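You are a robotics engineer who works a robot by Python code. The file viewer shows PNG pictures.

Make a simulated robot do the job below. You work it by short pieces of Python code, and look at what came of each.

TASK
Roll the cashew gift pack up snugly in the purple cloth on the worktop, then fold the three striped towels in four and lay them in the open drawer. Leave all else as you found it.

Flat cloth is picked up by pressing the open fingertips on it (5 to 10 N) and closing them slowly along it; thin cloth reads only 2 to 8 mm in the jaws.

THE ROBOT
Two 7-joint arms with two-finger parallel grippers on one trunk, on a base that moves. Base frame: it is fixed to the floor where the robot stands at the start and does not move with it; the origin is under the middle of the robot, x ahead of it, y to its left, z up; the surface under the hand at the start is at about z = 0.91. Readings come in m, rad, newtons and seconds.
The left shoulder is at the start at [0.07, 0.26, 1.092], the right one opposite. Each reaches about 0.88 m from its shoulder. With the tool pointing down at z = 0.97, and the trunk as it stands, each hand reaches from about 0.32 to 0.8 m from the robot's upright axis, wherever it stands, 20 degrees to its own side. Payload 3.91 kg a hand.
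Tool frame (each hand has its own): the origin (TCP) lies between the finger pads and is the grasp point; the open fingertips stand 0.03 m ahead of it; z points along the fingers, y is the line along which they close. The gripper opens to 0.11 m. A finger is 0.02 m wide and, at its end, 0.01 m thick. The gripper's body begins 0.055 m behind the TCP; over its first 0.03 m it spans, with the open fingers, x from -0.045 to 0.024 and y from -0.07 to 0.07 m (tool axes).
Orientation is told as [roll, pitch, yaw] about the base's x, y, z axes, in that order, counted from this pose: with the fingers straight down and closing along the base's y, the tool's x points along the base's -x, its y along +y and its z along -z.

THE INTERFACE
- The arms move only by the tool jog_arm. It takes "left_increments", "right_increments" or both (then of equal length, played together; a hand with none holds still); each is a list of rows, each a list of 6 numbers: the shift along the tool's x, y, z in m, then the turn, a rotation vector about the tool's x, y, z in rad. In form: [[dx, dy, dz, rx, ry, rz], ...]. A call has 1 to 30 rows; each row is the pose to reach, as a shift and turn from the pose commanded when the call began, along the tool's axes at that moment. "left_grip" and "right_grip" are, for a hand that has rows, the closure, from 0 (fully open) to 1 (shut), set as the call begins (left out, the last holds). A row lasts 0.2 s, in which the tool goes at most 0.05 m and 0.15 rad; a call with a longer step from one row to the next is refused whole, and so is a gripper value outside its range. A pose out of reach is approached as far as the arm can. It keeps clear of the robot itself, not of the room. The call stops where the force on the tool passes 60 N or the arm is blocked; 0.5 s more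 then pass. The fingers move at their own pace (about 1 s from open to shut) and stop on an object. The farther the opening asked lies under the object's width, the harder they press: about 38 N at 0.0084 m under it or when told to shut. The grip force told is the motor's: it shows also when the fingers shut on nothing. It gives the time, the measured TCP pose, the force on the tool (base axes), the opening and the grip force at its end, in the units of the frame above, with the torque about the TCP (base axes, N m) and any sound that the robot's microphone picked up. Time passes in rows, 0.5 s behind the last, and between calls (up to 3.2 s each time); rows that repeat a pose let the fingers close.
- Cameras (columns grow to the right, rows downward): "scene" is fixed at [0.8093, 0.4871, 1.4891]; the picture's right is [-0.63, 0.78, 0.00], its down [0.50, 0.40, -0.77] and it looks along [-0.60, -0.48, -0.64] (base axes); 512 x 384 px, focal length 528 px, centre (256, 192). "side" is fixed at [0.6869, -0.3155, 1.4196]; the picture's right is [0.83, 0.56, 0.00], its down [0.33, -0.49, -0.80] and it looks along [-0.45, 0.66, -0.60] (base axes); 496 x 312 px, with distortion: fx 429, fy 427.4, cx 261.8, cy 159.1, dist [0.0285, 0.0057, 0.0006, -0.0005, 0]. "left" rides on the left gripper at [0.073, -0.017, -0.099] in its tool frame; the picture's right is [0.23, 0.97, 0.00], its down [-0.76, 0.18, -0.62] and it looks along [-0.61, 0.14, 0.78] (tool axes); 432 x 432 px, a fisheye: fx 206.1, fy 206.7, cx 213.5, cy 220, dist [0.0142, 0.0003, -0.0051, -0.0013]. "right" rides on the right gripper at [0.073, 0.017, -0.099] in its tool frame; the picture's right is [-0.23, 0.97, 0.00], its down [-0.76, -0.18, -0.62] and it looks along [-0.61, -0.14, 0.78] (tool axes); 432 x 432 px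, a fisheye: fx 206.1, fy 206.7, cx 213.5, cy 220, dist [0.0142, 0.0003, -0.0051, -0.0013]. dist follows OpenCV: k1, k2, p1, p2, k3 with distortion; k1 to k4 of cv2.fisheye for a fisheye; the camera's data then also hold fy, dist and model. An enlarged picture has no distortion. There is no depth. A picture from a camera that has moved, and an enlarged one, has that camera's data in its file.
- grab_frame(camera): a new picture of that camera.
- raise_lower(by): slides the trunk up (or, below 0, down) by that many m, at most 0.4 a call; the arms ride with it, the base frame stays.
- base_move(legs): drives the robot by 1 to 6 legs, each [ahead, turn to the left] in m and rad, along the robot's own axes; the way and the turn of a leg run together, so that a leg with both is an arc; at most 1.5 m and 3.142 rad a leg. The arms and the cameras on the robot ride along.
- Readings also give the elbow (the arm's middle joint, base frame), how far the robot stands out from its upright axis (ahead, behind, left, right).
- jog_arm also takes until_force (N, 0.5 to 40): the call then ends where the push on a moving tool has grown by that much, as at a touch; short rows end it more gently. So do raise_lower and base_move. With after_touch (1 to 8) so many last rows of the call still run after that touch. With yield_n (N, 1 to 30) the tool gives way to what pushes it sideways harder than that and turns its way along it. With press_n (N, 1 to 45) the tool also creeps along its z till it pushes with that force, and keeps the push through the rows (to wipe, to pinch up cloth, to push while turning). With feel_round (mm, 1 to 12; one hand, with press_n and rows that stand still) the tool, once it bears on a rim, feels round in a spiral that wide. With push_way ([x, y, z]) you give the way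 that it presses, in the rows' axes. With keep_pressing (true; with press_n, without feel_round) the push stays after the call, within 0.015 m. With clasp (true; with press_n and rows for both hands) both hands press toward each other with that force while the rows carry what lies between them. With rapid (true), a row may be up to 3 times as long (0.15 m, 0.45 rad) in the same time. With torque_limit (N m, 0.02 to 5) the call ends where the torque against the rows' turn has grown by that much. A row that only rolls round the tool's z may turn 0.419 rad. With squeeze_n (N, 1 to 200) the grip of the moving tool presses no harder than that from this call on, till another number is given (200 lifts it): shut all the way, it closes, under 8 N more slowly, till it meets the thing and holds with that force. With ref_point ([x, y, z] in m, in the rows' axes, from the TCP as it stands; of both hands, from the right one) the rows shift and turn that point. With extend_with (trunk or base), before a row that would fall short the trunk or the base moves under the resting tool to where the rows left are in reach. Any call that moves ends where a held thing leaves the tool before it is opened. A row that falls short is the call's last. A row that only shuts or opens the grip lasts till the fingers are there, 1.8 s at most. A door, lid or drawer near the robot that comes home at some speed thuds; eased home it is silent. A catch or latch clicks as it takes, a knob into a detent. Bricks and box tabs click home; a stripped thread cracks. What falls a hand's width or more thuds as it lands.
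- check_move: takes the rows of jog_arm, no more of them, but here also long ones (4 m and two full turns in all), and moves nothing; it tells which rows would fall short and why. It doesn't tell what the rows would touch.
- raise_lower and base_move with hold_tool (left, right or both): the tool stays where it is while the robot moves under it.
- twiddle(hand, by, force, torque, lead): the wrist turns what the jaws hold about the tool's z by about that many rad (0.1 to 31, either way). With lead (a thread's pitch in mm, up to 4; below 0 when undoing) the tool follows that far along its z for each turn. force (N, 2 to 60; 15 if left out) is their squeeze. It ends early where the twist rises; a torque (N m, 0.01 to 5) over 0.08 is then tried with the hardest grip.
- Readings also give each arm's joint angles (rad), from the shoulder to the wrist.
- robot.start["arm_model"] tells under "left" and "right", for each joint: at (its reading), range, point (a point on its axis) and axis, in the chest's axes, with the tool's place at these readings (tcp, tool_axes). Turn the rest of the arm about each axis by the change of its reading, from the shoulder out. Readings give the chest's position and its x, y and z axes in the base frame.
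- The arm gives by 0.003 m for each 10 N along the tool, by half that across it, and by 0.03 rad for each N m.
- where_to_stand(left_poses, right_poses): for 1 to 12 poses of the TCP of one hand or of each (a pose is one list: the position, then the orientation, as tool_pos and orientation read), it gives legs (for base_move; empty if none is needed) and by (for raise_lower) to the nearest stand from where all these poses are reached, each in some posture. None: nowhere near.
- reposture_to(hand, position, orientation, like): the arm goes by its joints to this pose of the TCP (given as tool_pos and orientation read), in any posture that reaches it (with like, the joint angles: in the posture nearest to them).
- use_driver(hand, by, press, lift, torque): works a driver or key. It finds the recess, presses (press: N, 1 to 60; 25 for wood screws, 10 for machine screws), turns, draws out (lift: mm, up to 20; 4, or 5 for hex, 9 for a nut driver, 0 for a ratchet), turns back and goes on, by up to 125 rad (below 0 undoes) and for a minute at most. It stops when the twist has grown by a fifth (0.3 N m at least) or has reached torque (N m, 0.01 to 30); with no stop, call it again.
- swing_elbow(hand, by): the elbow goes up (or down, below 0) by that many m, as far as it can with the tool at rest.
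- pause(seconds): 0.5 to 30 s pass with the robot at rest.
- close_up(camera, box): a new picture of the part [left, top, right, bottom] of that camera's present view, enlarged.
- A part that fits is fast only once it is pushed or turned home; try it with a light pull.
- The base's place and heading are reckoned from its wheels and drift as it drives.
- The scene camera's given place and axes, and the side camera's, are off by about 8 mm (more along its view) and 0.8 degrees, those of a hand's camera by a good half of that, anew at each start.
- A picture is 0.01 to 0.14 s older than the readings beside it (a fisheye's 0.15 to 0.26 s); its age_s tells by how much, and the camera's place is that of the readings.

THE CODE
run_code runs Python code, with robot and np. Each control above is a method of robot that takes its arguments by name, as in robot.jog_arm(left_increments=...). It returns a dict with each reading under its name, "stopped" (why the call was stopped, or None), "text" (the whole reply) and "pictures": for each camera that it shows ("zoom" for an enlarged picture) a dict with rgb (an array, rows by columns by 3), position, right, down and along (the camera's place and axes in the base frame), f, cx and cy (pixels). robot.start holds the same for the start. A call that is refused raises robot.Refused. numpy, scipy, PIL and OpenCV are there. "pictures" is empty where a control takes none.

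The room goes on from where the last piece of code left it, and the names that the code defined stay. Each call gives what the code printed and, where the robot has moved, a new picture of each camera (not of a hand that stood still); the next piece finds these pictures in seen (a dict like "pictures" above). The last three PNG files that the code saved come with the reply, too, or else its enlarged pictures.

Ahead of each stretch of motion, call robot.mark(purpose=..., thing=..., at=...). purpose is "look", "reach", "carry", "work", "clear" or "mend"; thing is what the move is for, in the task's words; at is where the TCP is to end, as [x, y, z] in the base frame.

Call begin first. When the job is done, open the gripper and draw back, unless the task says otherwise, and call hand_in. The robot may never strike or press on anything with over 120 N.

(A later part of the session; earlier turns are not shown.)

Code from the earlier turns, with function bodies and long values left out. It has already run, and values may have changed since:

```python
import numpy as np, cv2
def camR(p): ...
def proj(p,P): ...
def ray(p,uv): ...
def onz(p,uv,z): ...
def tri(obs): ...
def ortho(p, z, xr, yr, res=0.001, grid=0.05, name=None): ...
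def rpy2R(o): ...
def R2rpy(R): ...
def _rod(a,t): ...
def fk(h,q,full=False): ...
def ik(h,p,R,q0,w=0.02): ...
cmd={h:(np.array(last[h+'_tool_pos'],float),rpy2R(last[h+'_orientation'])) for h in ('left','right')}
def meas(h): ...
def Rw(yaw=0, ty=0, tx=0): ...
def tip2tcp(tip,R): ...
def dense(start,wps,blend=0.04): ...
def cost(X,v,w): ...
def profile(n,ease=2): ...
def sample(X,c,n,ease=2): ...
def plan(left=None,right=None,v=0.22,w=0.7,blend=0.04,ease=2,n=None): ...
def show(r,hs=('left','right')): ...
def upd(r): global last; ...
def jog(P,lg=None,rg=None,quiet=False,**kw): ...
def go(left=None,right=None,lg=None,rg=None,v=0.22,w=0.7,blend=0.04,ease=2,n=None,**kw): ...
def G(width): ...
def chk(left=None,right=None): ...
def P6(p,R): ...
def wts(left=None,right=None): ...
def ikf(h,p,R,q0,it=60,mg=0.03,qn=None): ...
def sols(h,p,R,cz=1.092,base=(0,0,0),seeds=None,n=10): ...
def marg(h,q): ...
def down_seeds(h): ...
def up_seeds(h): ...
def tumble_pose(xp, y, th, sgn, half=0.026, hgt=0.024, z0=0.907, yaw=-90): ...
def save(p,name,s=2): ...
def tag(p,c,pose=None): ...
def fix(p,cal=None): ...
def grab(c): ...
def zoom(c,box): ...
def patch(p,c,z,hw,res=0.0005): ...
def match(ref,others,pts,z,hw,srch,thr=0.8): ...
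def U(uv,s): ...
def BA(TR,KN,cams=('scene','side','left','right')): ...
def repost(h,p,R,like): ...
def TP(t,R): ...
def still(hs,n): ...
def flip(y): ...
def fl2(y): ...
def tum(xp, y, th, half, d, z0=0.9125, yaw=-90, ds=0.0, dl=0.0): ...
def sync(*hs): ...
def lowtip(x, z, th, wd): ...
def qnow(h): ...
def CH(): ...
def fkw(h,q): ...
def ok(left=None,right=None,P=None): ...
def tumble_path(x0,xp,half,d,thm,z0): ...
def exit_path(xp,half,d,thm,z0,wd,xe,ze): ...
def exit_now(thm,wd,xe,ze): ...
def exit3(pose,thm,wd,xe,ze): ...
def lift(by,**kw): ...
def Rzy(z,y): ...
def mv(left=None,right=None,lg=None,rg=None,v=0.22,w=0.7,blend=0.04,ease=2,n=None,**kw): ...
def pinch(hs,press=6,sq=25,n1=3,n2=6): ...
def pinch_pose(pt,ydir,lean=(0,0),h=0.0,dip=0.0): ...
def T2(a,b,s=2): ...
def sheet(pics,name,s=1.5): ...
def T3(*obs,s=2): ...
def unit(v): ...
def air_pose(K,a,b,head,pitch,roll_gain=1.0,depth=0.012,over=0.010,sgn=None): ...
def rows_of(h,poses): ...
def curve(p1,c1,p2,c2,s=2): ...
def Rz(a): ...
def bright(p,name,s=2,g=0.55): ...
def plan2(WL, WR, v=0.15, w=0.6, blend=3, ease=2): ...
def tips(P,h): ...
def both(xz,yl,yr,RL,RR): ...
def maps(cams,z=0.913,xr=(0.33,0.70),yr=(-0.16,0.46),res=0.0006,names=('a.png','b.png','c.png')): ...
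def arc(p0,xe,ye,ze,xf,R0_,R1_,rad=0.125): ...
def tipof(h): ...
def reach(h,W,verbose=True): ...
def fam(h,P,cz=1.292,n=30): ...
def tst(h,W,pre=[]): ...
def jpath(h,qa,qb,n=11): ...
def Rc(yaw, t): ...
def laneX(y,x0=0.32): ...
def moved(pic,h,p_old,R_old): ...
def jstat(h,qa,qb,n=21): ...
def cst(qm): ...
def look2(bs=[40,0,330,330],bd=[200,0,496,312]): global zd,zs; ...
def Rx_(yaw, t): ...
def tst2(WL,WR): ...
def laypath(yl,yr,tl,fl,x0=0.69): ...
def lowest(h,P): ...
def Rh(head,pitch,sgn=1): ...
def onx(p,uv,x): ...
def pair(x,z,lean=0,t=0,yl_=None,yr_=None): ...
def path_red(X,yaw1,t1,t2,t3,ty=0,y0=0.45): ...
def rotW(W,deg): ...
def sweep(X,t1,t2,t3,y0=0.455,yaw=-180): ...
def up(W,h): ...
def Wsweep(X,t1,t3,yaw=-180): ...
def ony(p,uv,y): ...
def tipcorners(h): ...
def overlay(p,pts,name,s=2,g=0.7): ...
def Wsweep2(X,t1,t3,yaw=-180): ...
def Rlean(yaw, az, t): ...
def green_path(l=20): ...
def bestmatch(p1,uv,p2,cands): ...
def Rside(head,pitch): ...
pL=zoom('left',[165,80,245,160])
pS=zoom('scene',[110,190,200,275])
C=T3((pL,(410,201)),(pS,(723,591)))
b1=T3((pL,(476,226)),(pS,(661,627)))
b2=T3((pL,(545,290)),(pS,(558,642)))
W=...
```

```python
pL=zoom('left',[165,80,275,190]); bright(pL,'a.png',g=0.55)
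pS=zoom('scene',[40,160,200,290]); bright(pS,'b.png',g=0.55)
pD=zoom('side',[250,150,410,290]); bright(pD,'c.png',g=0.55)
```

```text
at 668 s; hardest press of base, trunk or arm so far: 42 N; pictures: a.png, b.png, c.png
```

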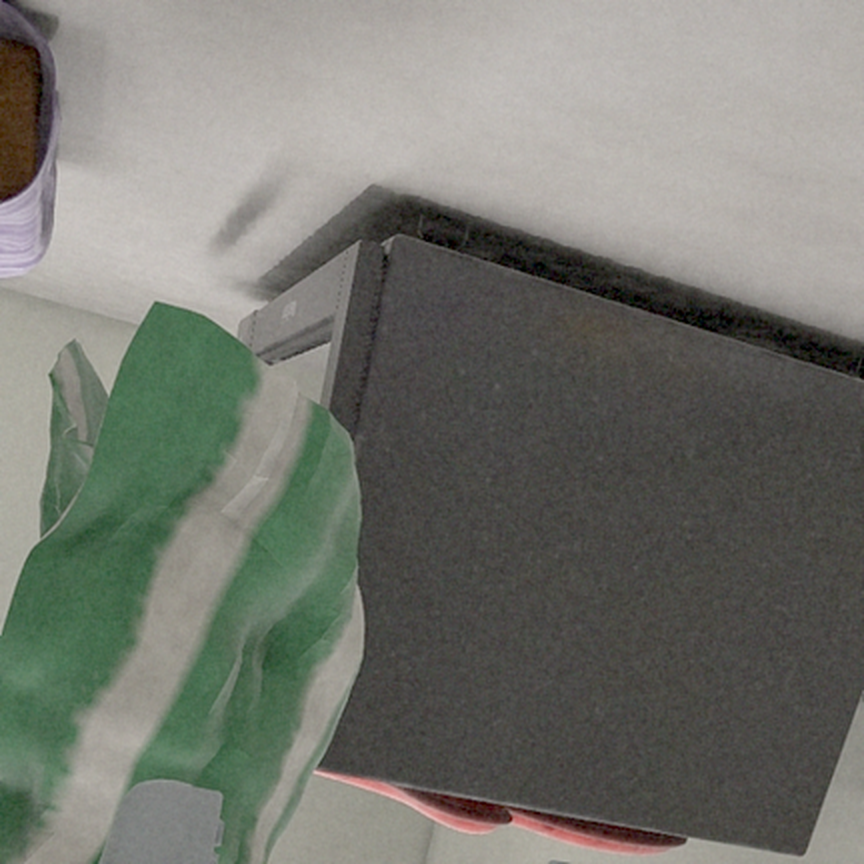

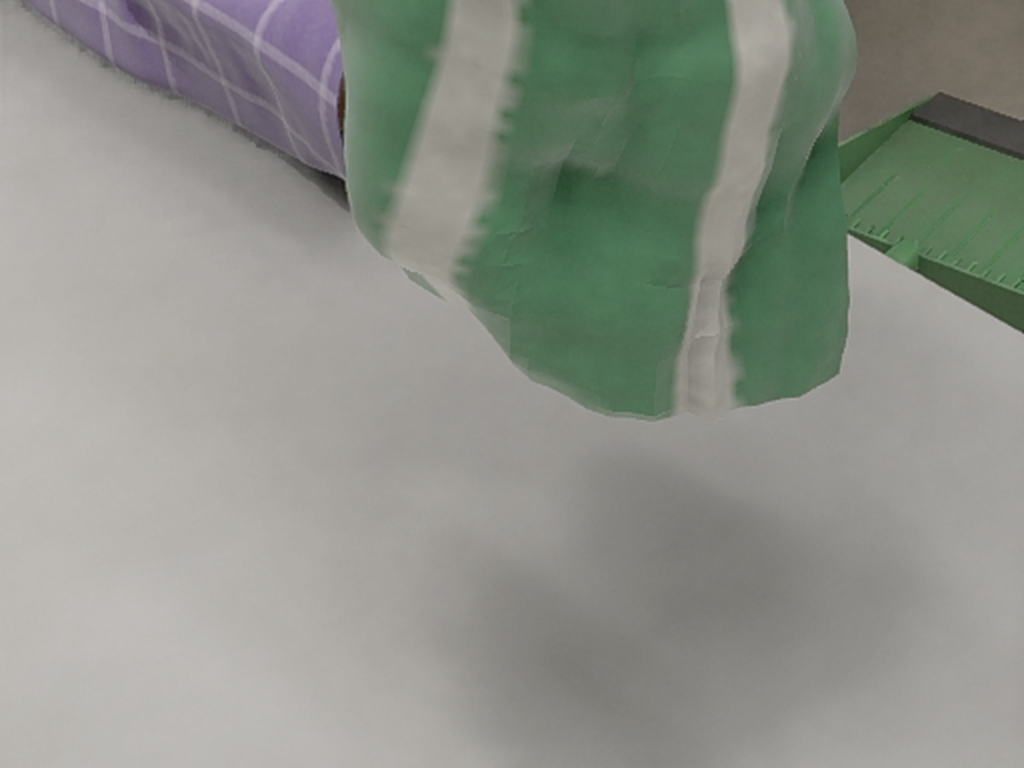

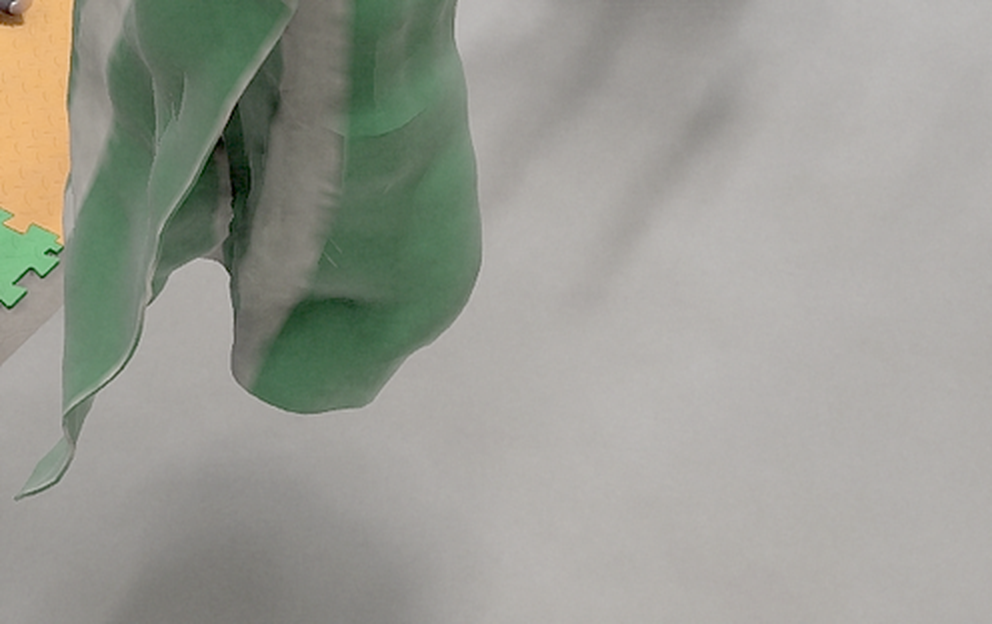

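```python
C=T3((pL,(156,302)),(pS,(838,374)))
b1=T3((pL,(208,317)),(pS,(800,396)))
b2=T3((pL,(262,365)),(pS,(736,406)))
print(np.degrees(np.arctan2(*(b1-C)[1::-1])),np.degrees(np.arctan2(*(b2-C)[1::-1])))
for d in ([0,0],[0.03,-0.04],[0.05,-0.07]):
    tip=C+[d[0]+0.024,d[1]-0.006,0.009]; out=[]
    for head in (-55,-50,-45,-40):
        R=Rh(head,12,-1); out.append((head,tst('left',[TP(tip-0.13*R[:,2]+[0.02,0.03,0.02],Rh((head-80)/2,14,-1)),TP(tip-0.06*R[:,2],R),TP(tip,R)])[:8]))
    print(d,out, tst('right',[TP(tipof('right')+[d[0],d[1],-0.01],Rw(-240,0,28))])[:30])
```

```text
[0.4695 0.084  1.0175] [0.0011 0.0011]
[0.4807 0.083  1.0178] [0.0006 0.0006]
[0.4951 0.0787 1.0236] [0.0012 0.0012]
-5.027914042837937 -11.613906352279503
[0, 0] [(-55, 'OK'), (-50, 'OK'), (-45, 'OK'), (-40, 'OK')] OK
[0.03, -0.04] [(-55, 'OK'), (-50, 'OK'), (-45, 'OK'), (-40, 'OK')] OK
[0.05, -0.07] [(-55, 'OK'), (-50, 'OK'), (-45, 'OK'), (-40, 'OK')] OK
at 668 s; hardest press of base, trunk or arm so far: 42 N; pictures: scene, side
```

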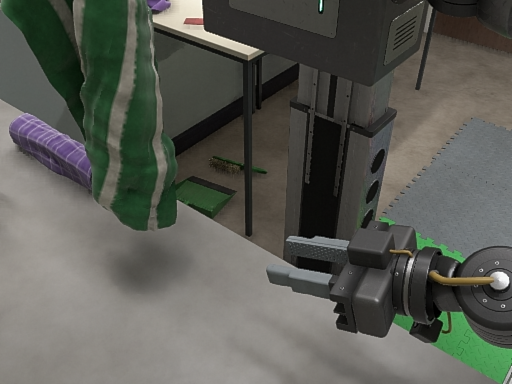

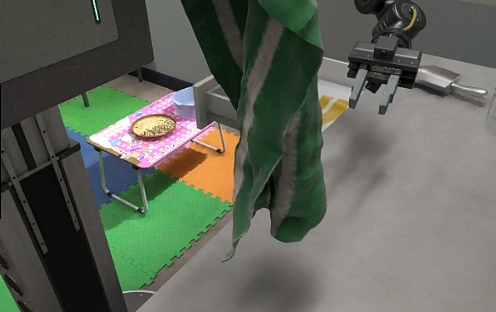

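```python
R=Rh(-40,12,-1); tip=C+[0.024,-0.005,0.009]
W=[TP(tip-0.13*R[:,2]+[0.02,0.03,0.02],Rh(-60,14,-1)),TP(tip-0.07*R[:,2],R),TP(tip-0.042*R[:,2],R)]
print(lowest('left',TP(tip,R)))
robot.mark(purpose='reach',thing='green towel corner',at=list(TP(tip,R)[0]))
r=mv(left=W,lg=G(0.05),v=0.12,w=0.45,blend=0.02); print(r['left_elbow'],[l for l in r['text'].split('\n') if 'lean' in l or 'chest pos' in l])
pL=zoom('left',[150,100,290,240]); bright(pL,'a.png',g=0.55)
pS=zoom('scene',[120,160,220,250]); bright(pS,'b.png',g=0.55)
```

```text
[0.372 0.132 0.953]
left [0.4396 0.1248 1.041 ] [ -1.3 -78.  -38.9] F [1.1, 0.2, 2.1] w 0.0502 g 0.0 q [0.71, 0.899, -1.602, 2.414, 0.606, -0.637, 0.606]
t 670.3 stopped None
[0.236, 0.539, 1.093] ['chest position: [0.0006, 0.0002, 1.2908]']
at 671 s; hardest press of base, trunk or arm so far: 42 N; pictures: scene, left, side, a.png, b.png
```

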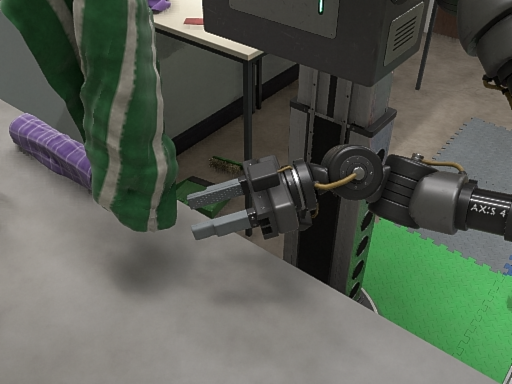

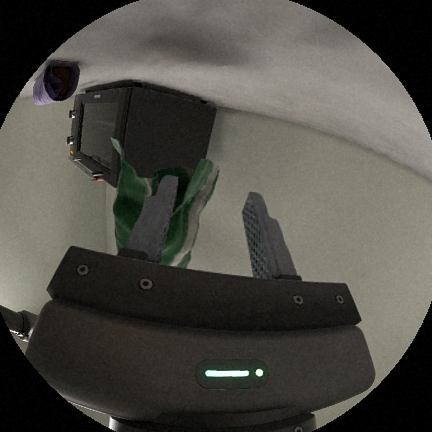

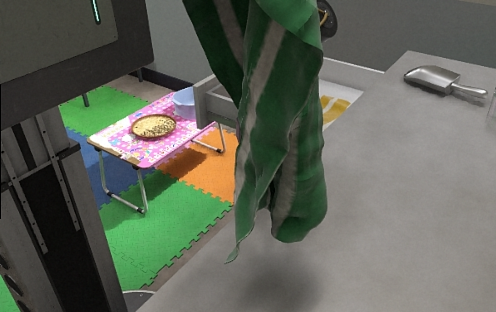

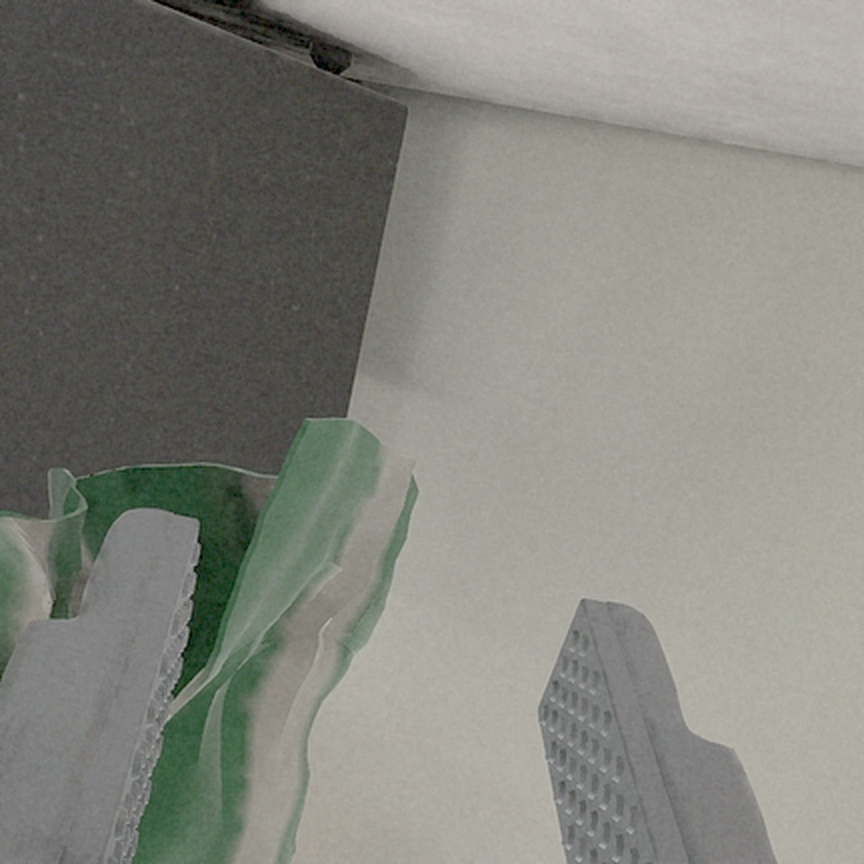

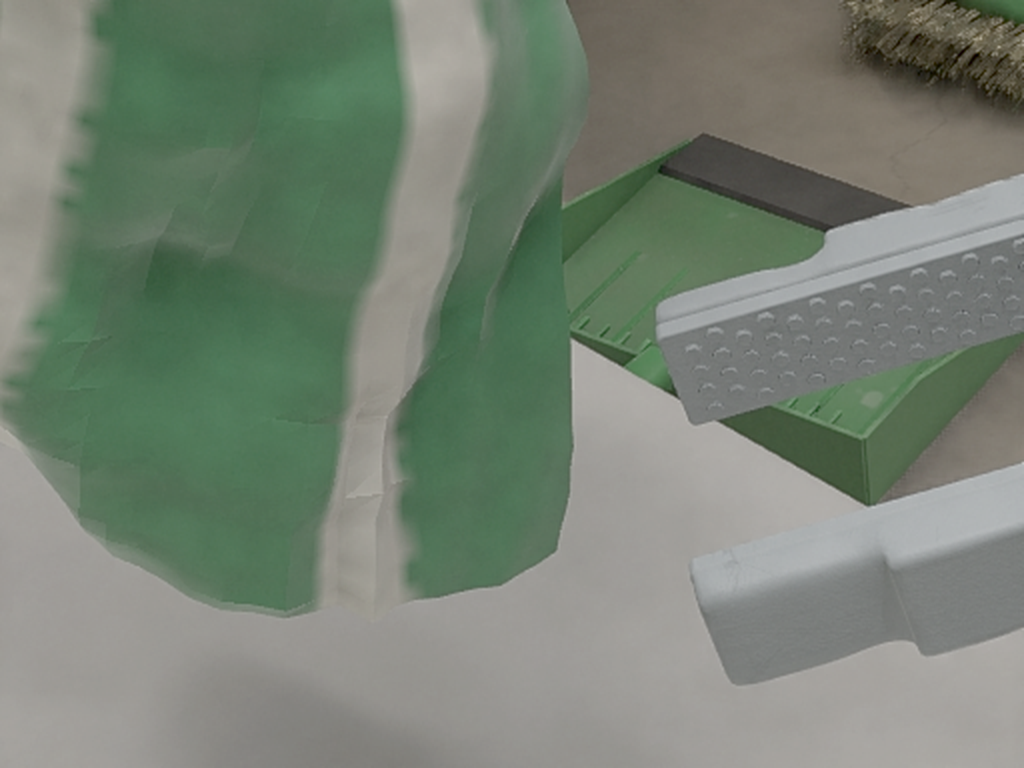

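```python
C=T3((pL,(305,419)),(pS,(556,550)))
b1=T3((pL,(350,419)),(pS,(502,584)))
E1=curve(pL,[(283,465),(258,525),(238,580)],pS,[(556,550),(570,490),(573,420),(568,320),(562,200)])
print([(R.T@(x-tip)).round(4) for x in (C,b1,*E1)])
c=R.T@(C-tip); e=R.T@(E1[1]-tip)
tip2=tip+R@np.array([c[0]-0.011,e[1]+0.009,(c[2]+e[2])/2+0.022]); print(tip2); assert np.linalg.norm(tip2-tip)<0.016
r=mv(left=[TP(tip2,R)],v=0.08,quiet=True)
r=jog(still(['left'],4),lg=1.0,squeeze_n=30)
pS=zoom('scene',[120,160,220,250]); bright(pS,'b.png',g=0.55)
```

```text
[0.4689 0.0823 1.014 ] [0.0011 0.0011]
[0.48   0.0815 1.0143] [0.001 0.001]
(283, 465) [568. 498.] [0.4651 0.0821 1.0211] 0.0001
(258, 525) [572. 445.] [0.4625 0.0815 1.0299] 0.0
(238, 580) [572. 398.] [0.4608 0.0809 1.0383] 0.0001
[array([ 0.0166, -0.0133, -0.0179]), array([ 0.0144, -0.0067, -0.0092]), array([ 0.0102, -0.0158, -0.0221]), array([ 0.0019, -0.0179, -0.0255]), array([-0.0061, -0.0194, -0.0282])]
[0.487  0.0727 1.021 ]
left [0.4652 0.0923 1.0276] [ -1.4 -78.  -38.8] F [0.9, 0.7, 2.2] w 0.0019 g 37.6 q [0.738, 0.787, -1.587, 2.304, 0.569, -0.663, 0.646]
t 674.5 stopped None
at 675 s; hardest press of base, trunk or arm so far: 42 N; pictures: scene, left, side, b.png
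```

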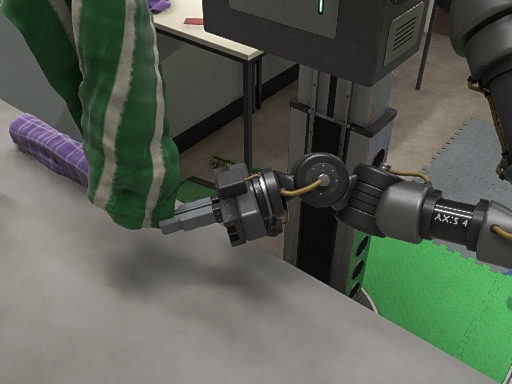

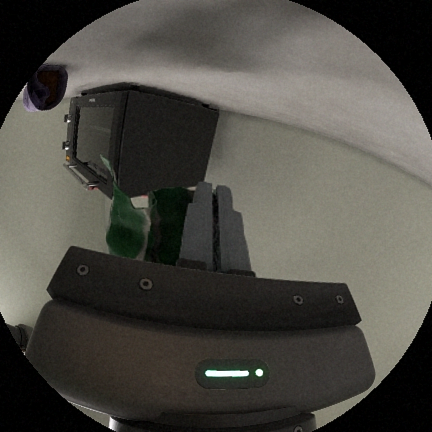

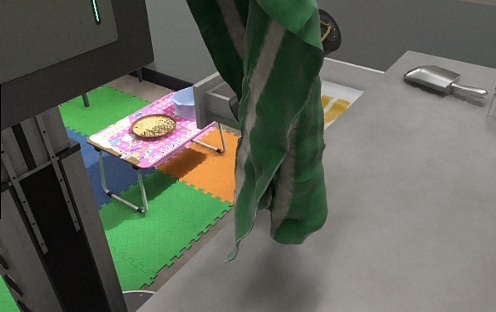

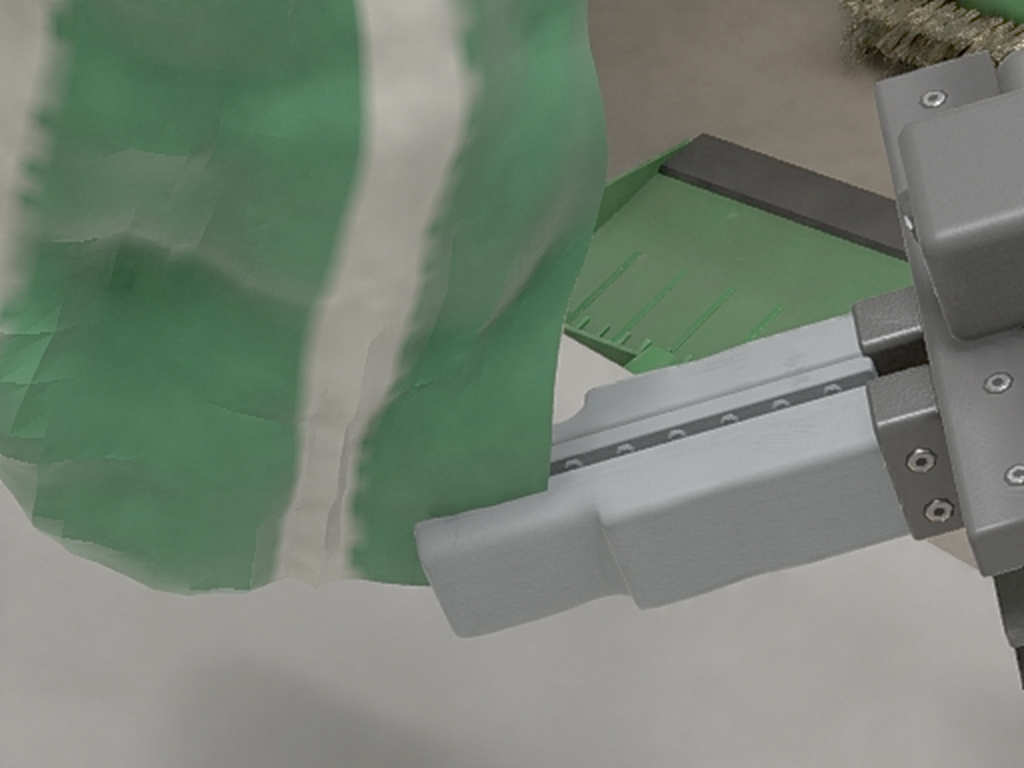

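```python
WL=[TP([0.50,0.16,1.13],Rh(-68,20,-1)),TP([0.50,0.22,1.35],Rw(-90,0,-44))]
WR=[TP([0.47,-0.04,1.43],Rw(-225,0,28)),TP([0.46,-0.08,1.33],Rw(-225,0,32))]
P=plan2(WL,WR,v=0.16,w=0.6); assert ok(P=P)
print([round(float(np.linalg.norm((a[0]+0.03*a[1][:,2])-(b[0]+0.03*b[1][:,2]))),3) for a,b in zip(P['left'],P['right'])])
robot.mark(purpose='work',thing='green towel',at=list(WL[-1][0]))
r=jog(P)
look2([0,0,400,330],[150,0,496,312])
```

```text
[0.45, 0.433, 0.41, 0.391, 0.374, 0.358, 0.338, 0.317, 0.3, 0.288, 0.282, 0.283, 0.29, 0.298, 0.303]
left [0.4997 0.2417 1.3715] [  0.2 -44.  -90. ] F [0.9, -0.2, 1.0] w 0.0019 g 38.1 q [2.234, 0.859, -1.644, 1.634, -1.21, 0.934, 1.192]
right [ 0.4597 -0.0955  1.3548] [-23.8 -22.  139.7] F [-0.1, -0.2, 0.1] w 0.002 g 38.1 q [2.248, 0.588, -1.566, 1.847, -1.1, 0.73, 0.866]
t 678.2 stopped None
at 678 s; hardest press of base, trunk or arm so far: 42 N; pictures: scene, right, left, side, a.png, b.png
```

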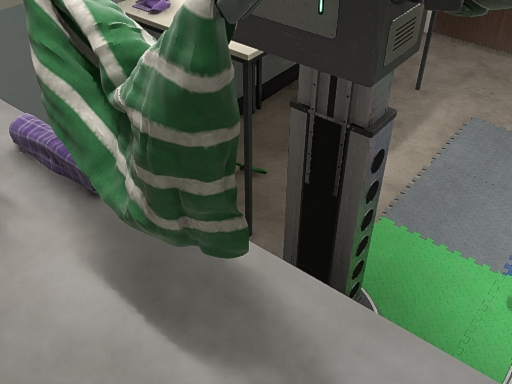

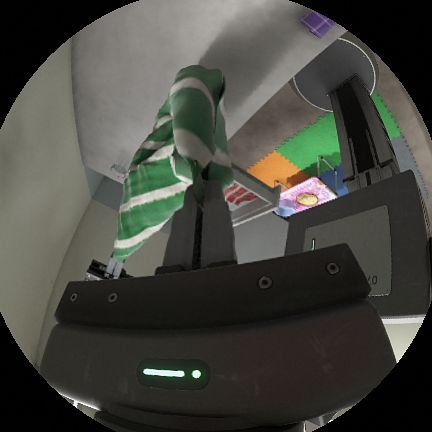

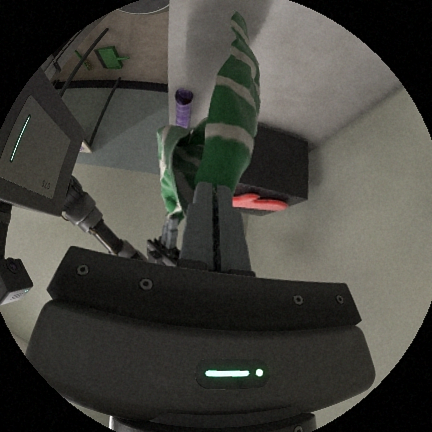

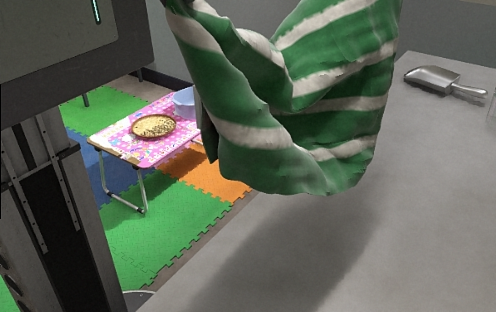

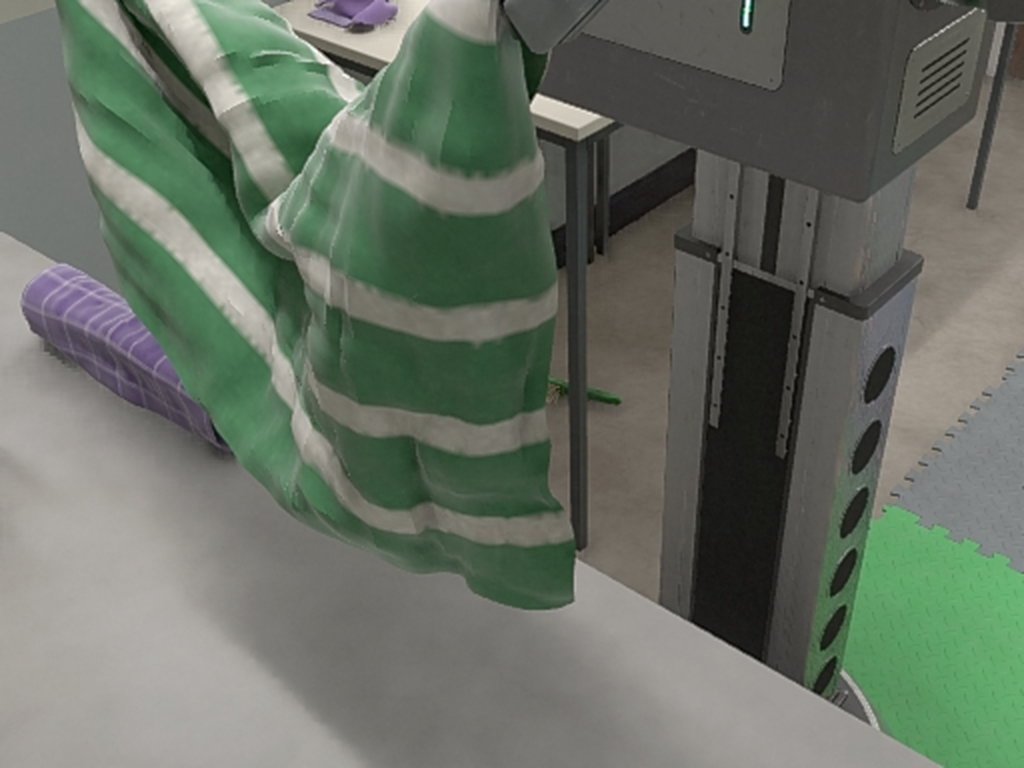

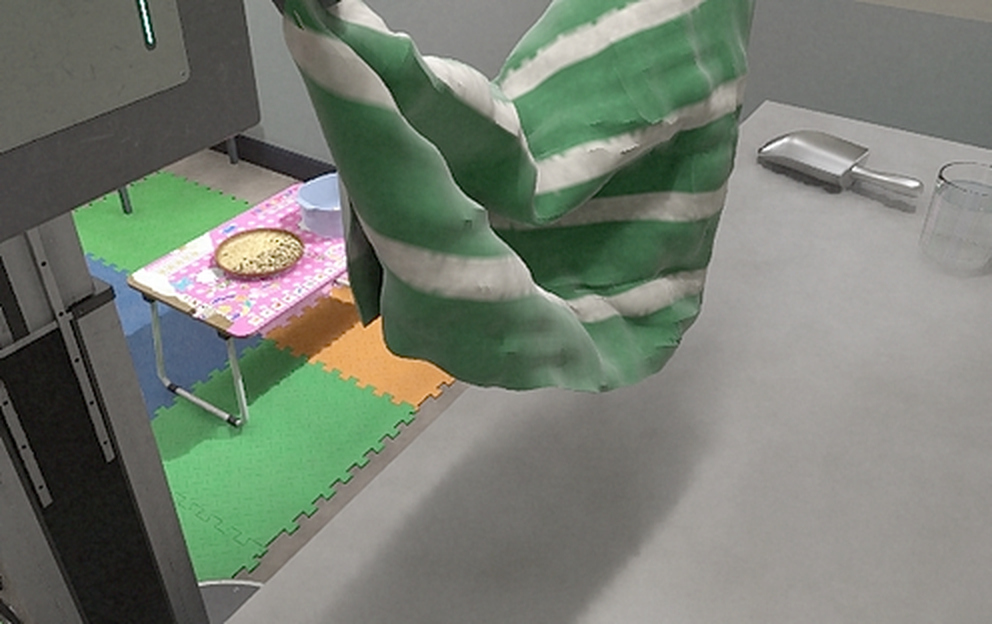

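```python
for tl in (24,28,32,36):
    WL=[TP([0.50,0.215,1.37],Rw(-90,0,-42)),TP([0.505,0.18,1.43],Rw(-75,0,-max(34,tl))),TP([0.52,0.13,1.445],Rw(-35,0,-tl)),TP([0.54,0.08,1.445],Rw(8,0,-tl))]
    WR=[TP([0.455,-0.10,1.345],Rw(-225,0,32)),TP([0.44,-0.15,1.30],Rw(-245,0,45)),TP([0.45,-0.14,1.19],Rh(75,28,-1)),TP([0.46,-0.09,1.11],Rh(62,15,-1))]
    P=plan2(WL,WR,v=0.13,w=0.5,ease=3); P={h:[cmd[h]]*2+P[h] for h in P}
    if ok(P=P): break
else: raise RuntimeError
print(tl,len(P['left']))
robot.mark(purpose='reach',thing='green towel, second corner',at=list(WR[-1][0]))
r=jog(P,rg=G(0.045)); print(r['right_elbow'],[l for l in r['text'].split('\n') if 'lean' in l or 'chest pos' in l])
```

```text
24 25
left [0.5404 0.0926 1.4726] [-24.    3.1   7.3] F [0.8, -0.3, 0.3] w 0.0019 g 37.8 q [2.559, 0.058, -2.255, 0.962, -1.297, 1.405, 2.669]
right [ 0.4464 -0.116   1.1172] [ -0.1 -75.   62.1] F [0.6, -0.1, 0.4] w 0.0449 g 0.1 q [1.199, 1.054, -1.604, 2.396, -0.049, -0.323, 1.244]
t 686.1 stopped None
[0.272, -0.572, 1.213] ['chest position: [0.0006, -0.0005, 1.2918]']
at 686 s; hardest press of base, trunk or arm so far: 42 N; pictures: scene, right, left, side
```

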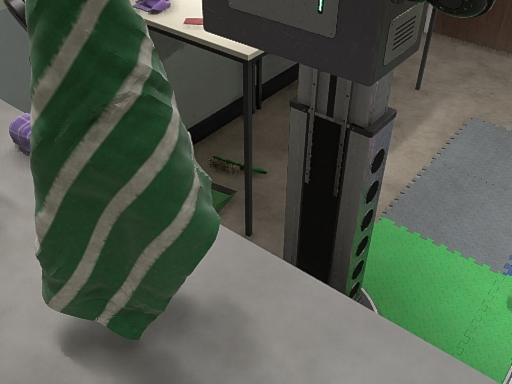

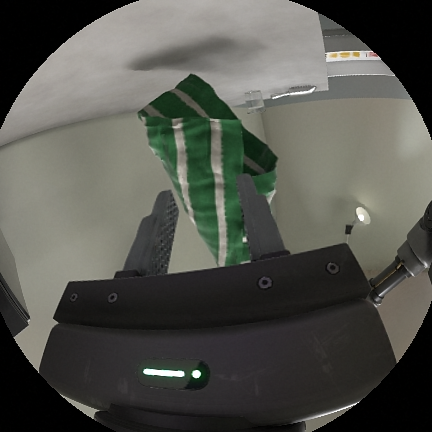

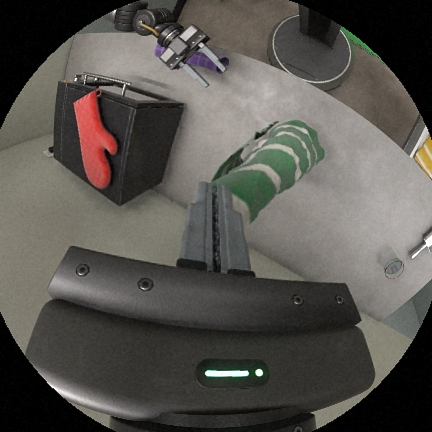

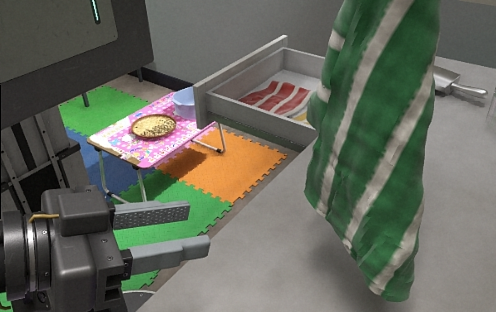

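```python
pR=zoom('right',[110,50,320,260]); bright(pR,'a.png',g=0.55)
pS=zoom('scene',[0,30,330,384]); bright(pS,'b.png',g=0.55)
pD=zoom('side',[230,20,480,290]); bright(pD,'c.png',g=0.55)
```

```text
at 688 s; hardest press of base, trunk or arm so far: 42 N; pictures: a.png, b.png, c.png
```

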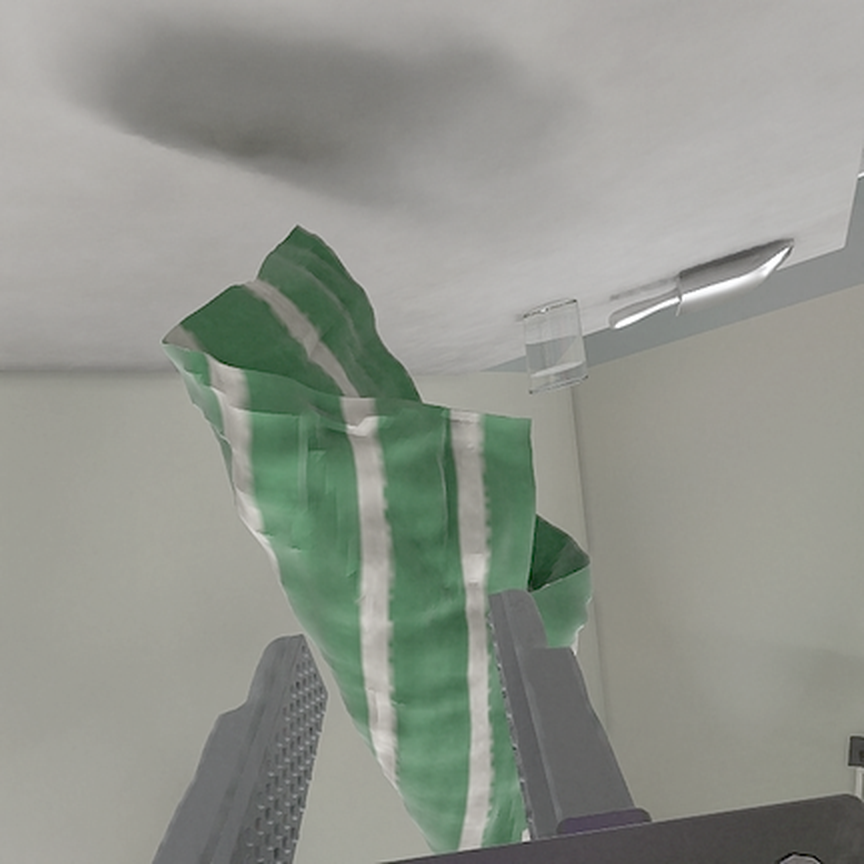

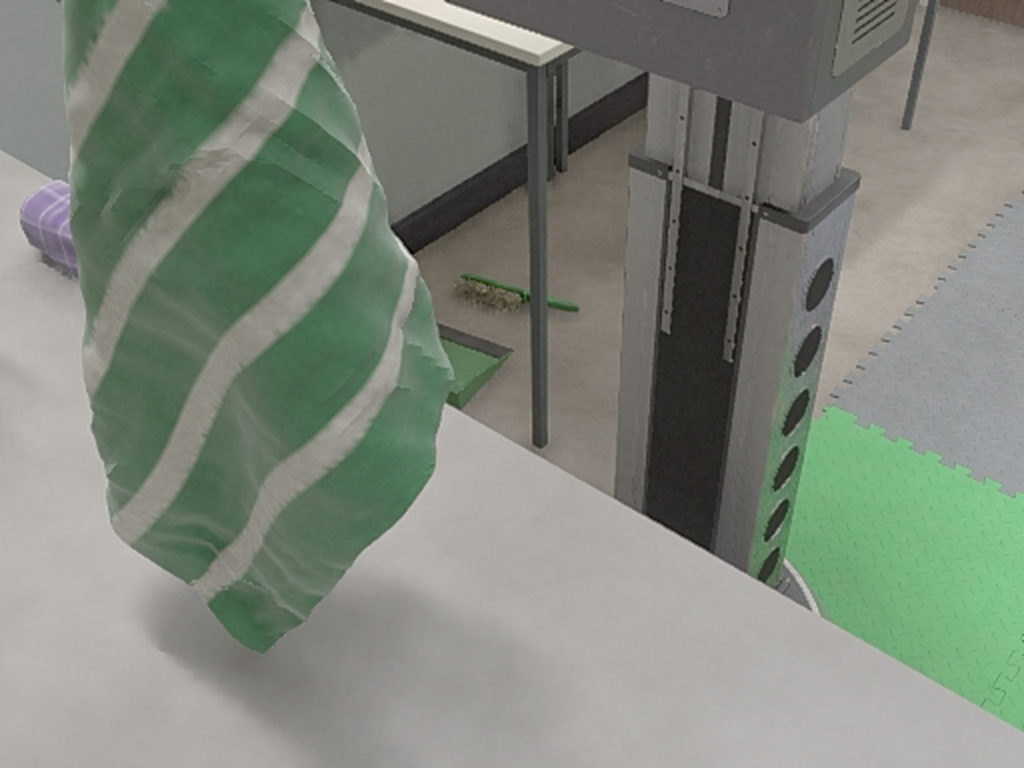

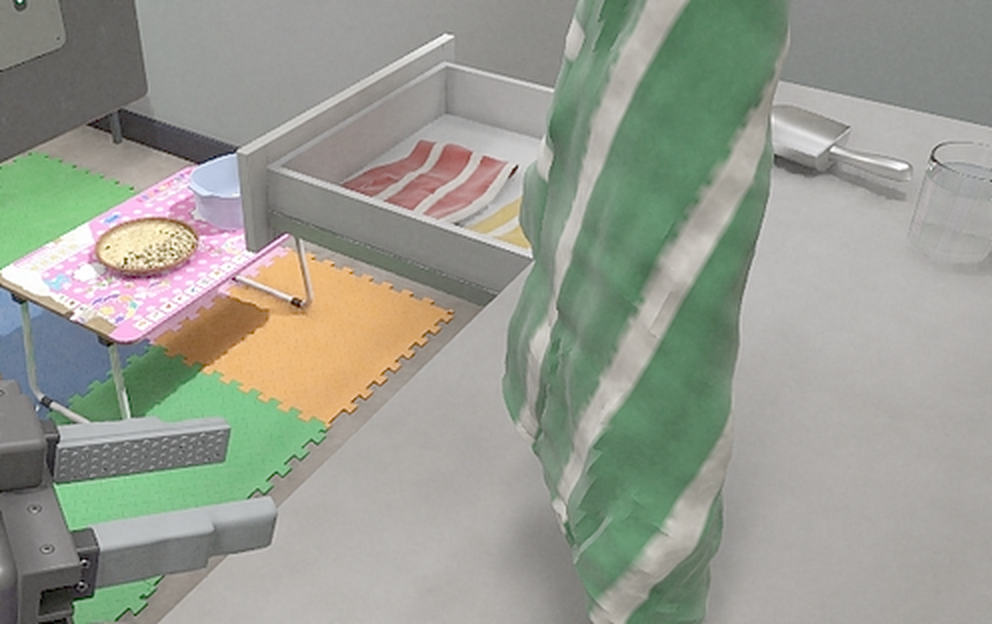

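```python
import inspect
zs=zoom('scene',[40,0,400,384]); zd=zoom('side',[100,0,420,312]); zr=grab('right')
bright(zs,'a.png',g=0.7); bright(zd,'b.png',g=0.7); bright(zr,'c.png',g=0.7)
for h in ('left','right'): print(h,tipof(h),cmd[h][1].round(2))
```

```text
left [0.54  0.08  1.445] [[-0.99 -0.14  0.  ]
 [-0.13  0.9  -0.41]
 [ 0.06 -0.4  -0.91]]
right [ 0.46 -0.09  1.11] [[-0.12 -0.88  0.45]
 [-0.23  0.47  0.85]
 [-0.97  0.   -0.26]]
at 690 s; hardest press of base, trunk or arm so far: 42 N; pictures: a.png, b.png, c.png
```

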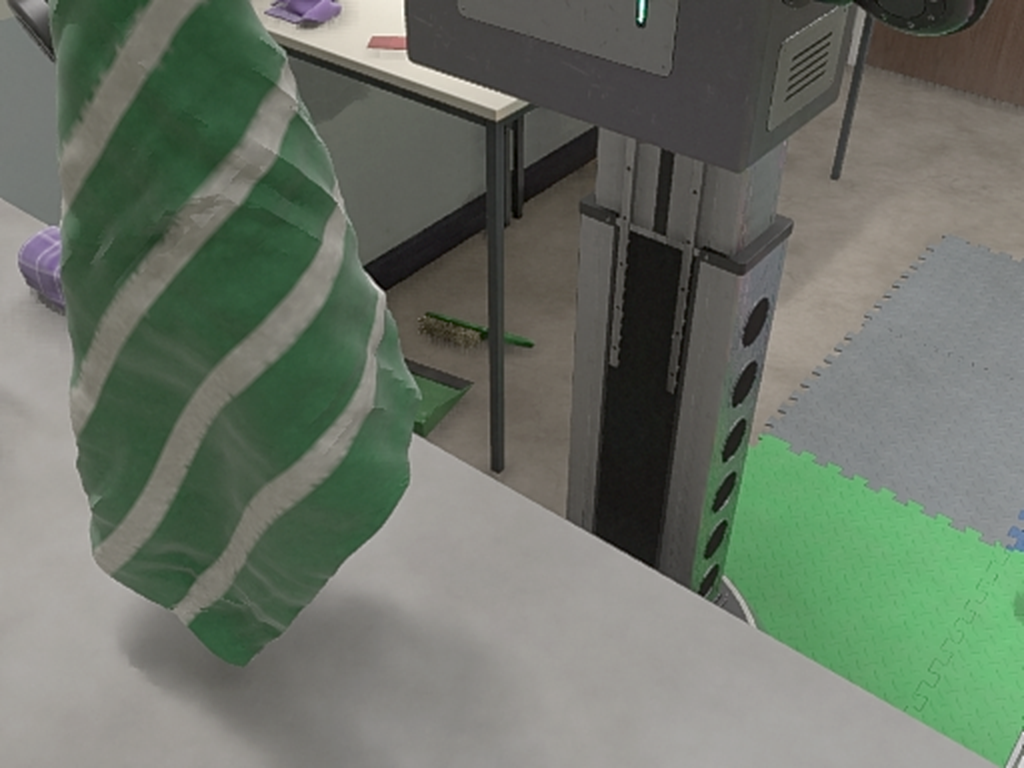

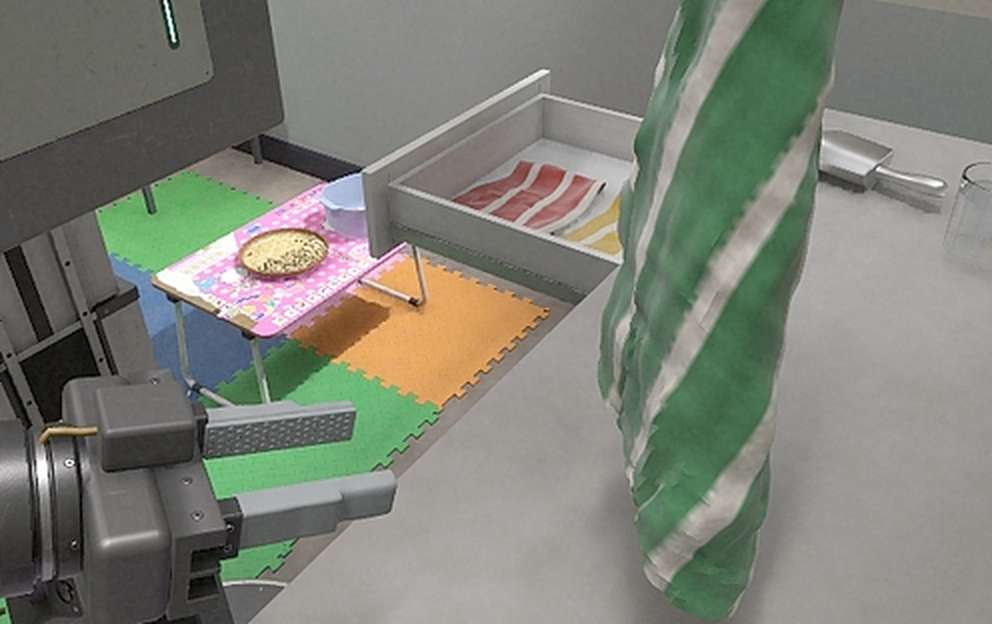

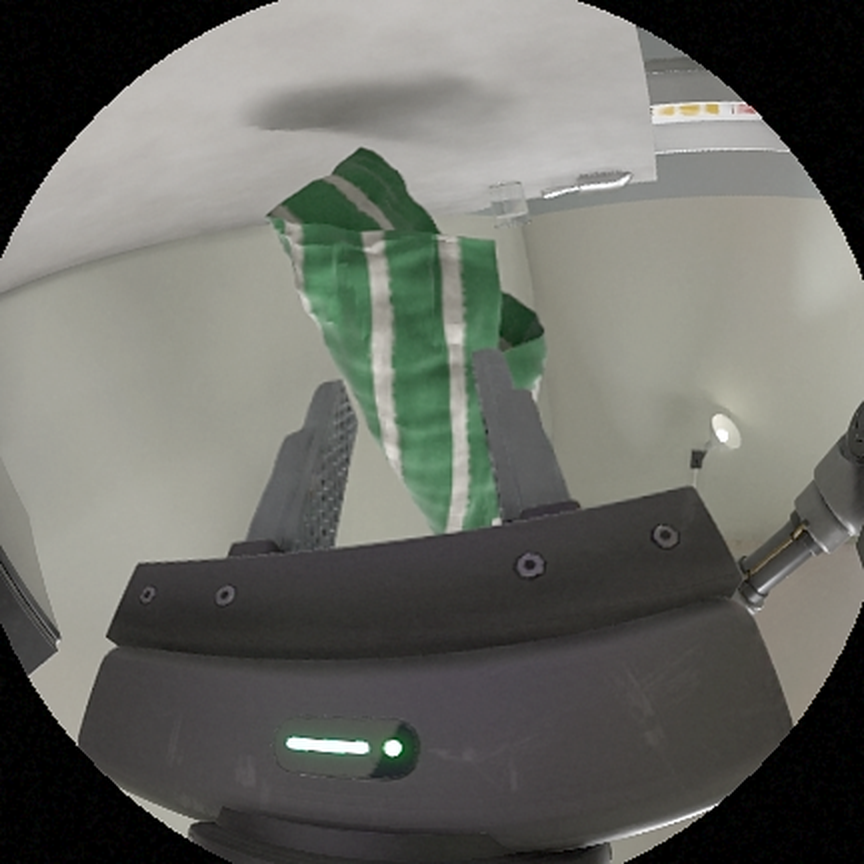

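```python
zr=zoom('right',[110,50,320,260]); zd=zoom('side',[250,140,400,312]); zl=grab('left')
bright(zr,'a.png',g=0.7); bright(zd,'b.png',g=0.6); bright(zl,'c.png',g=0.7)
print(zr['rgb'].shape,zd['rgb'].shape)
```

```text
(432, 432, 3) (312, 496, 3)
at 690 s; hardest press of base, trunk or arm so far: 42 N; pictures: a.png, b.png, c.png
```

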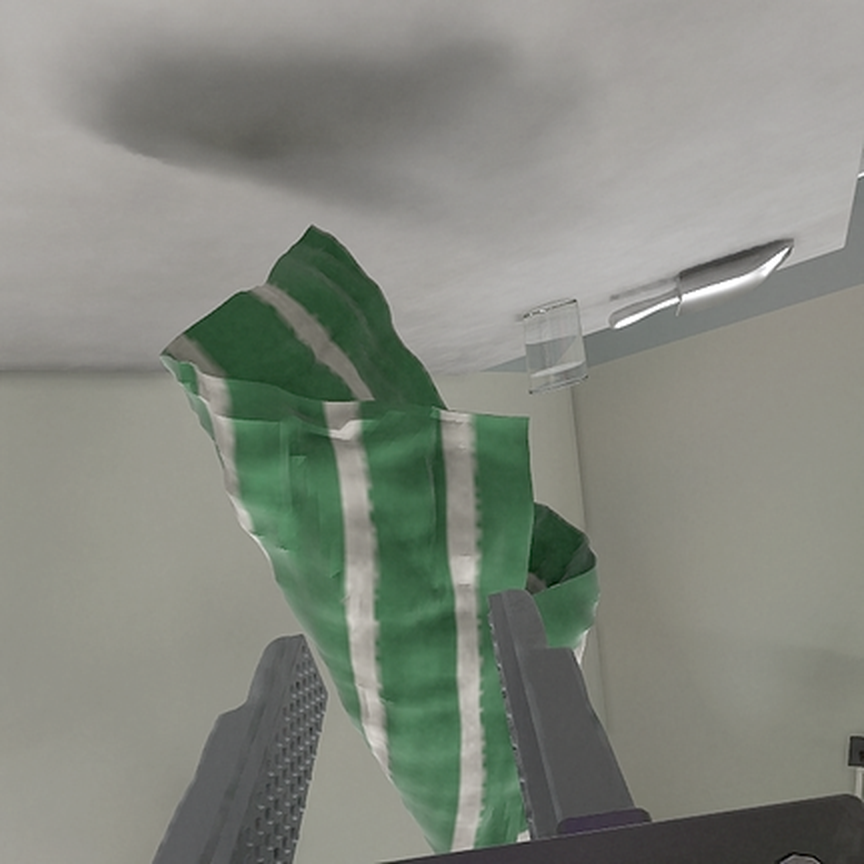

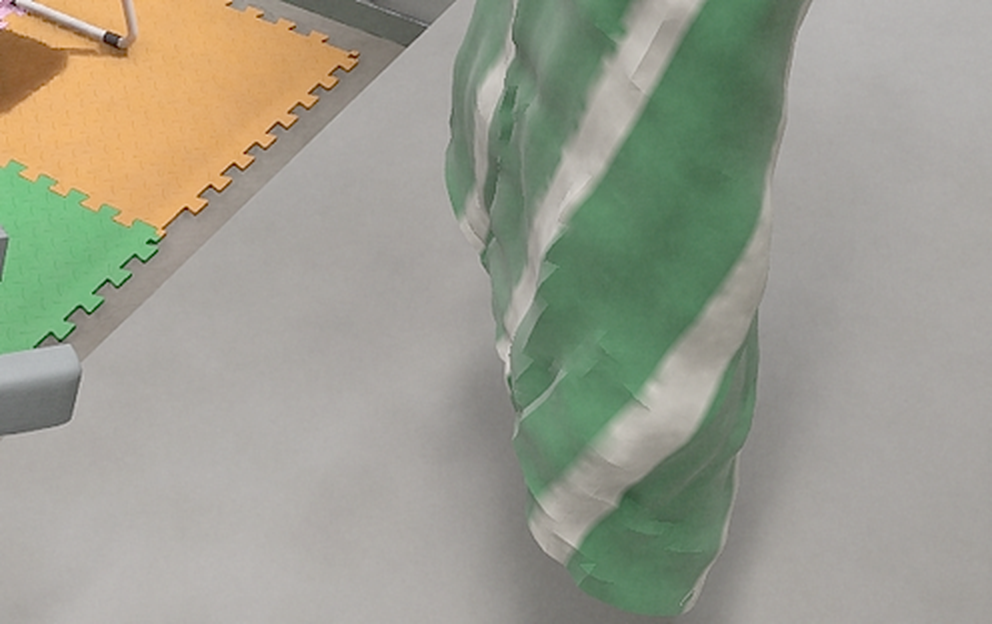

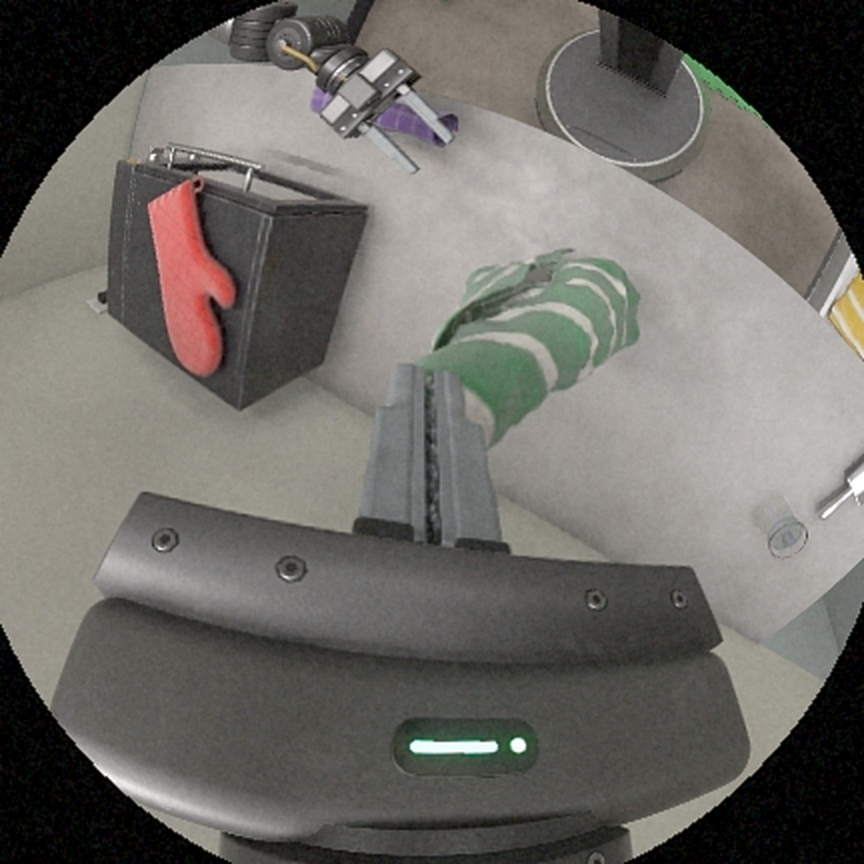

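```python
zl=zoom('left',[215,105,325,215]); bright(zl,'a.png',g=0.7)
```

```text
at 690 s; hardest press of base, trunk or arm so far: 42 N; pictures: a.png
```

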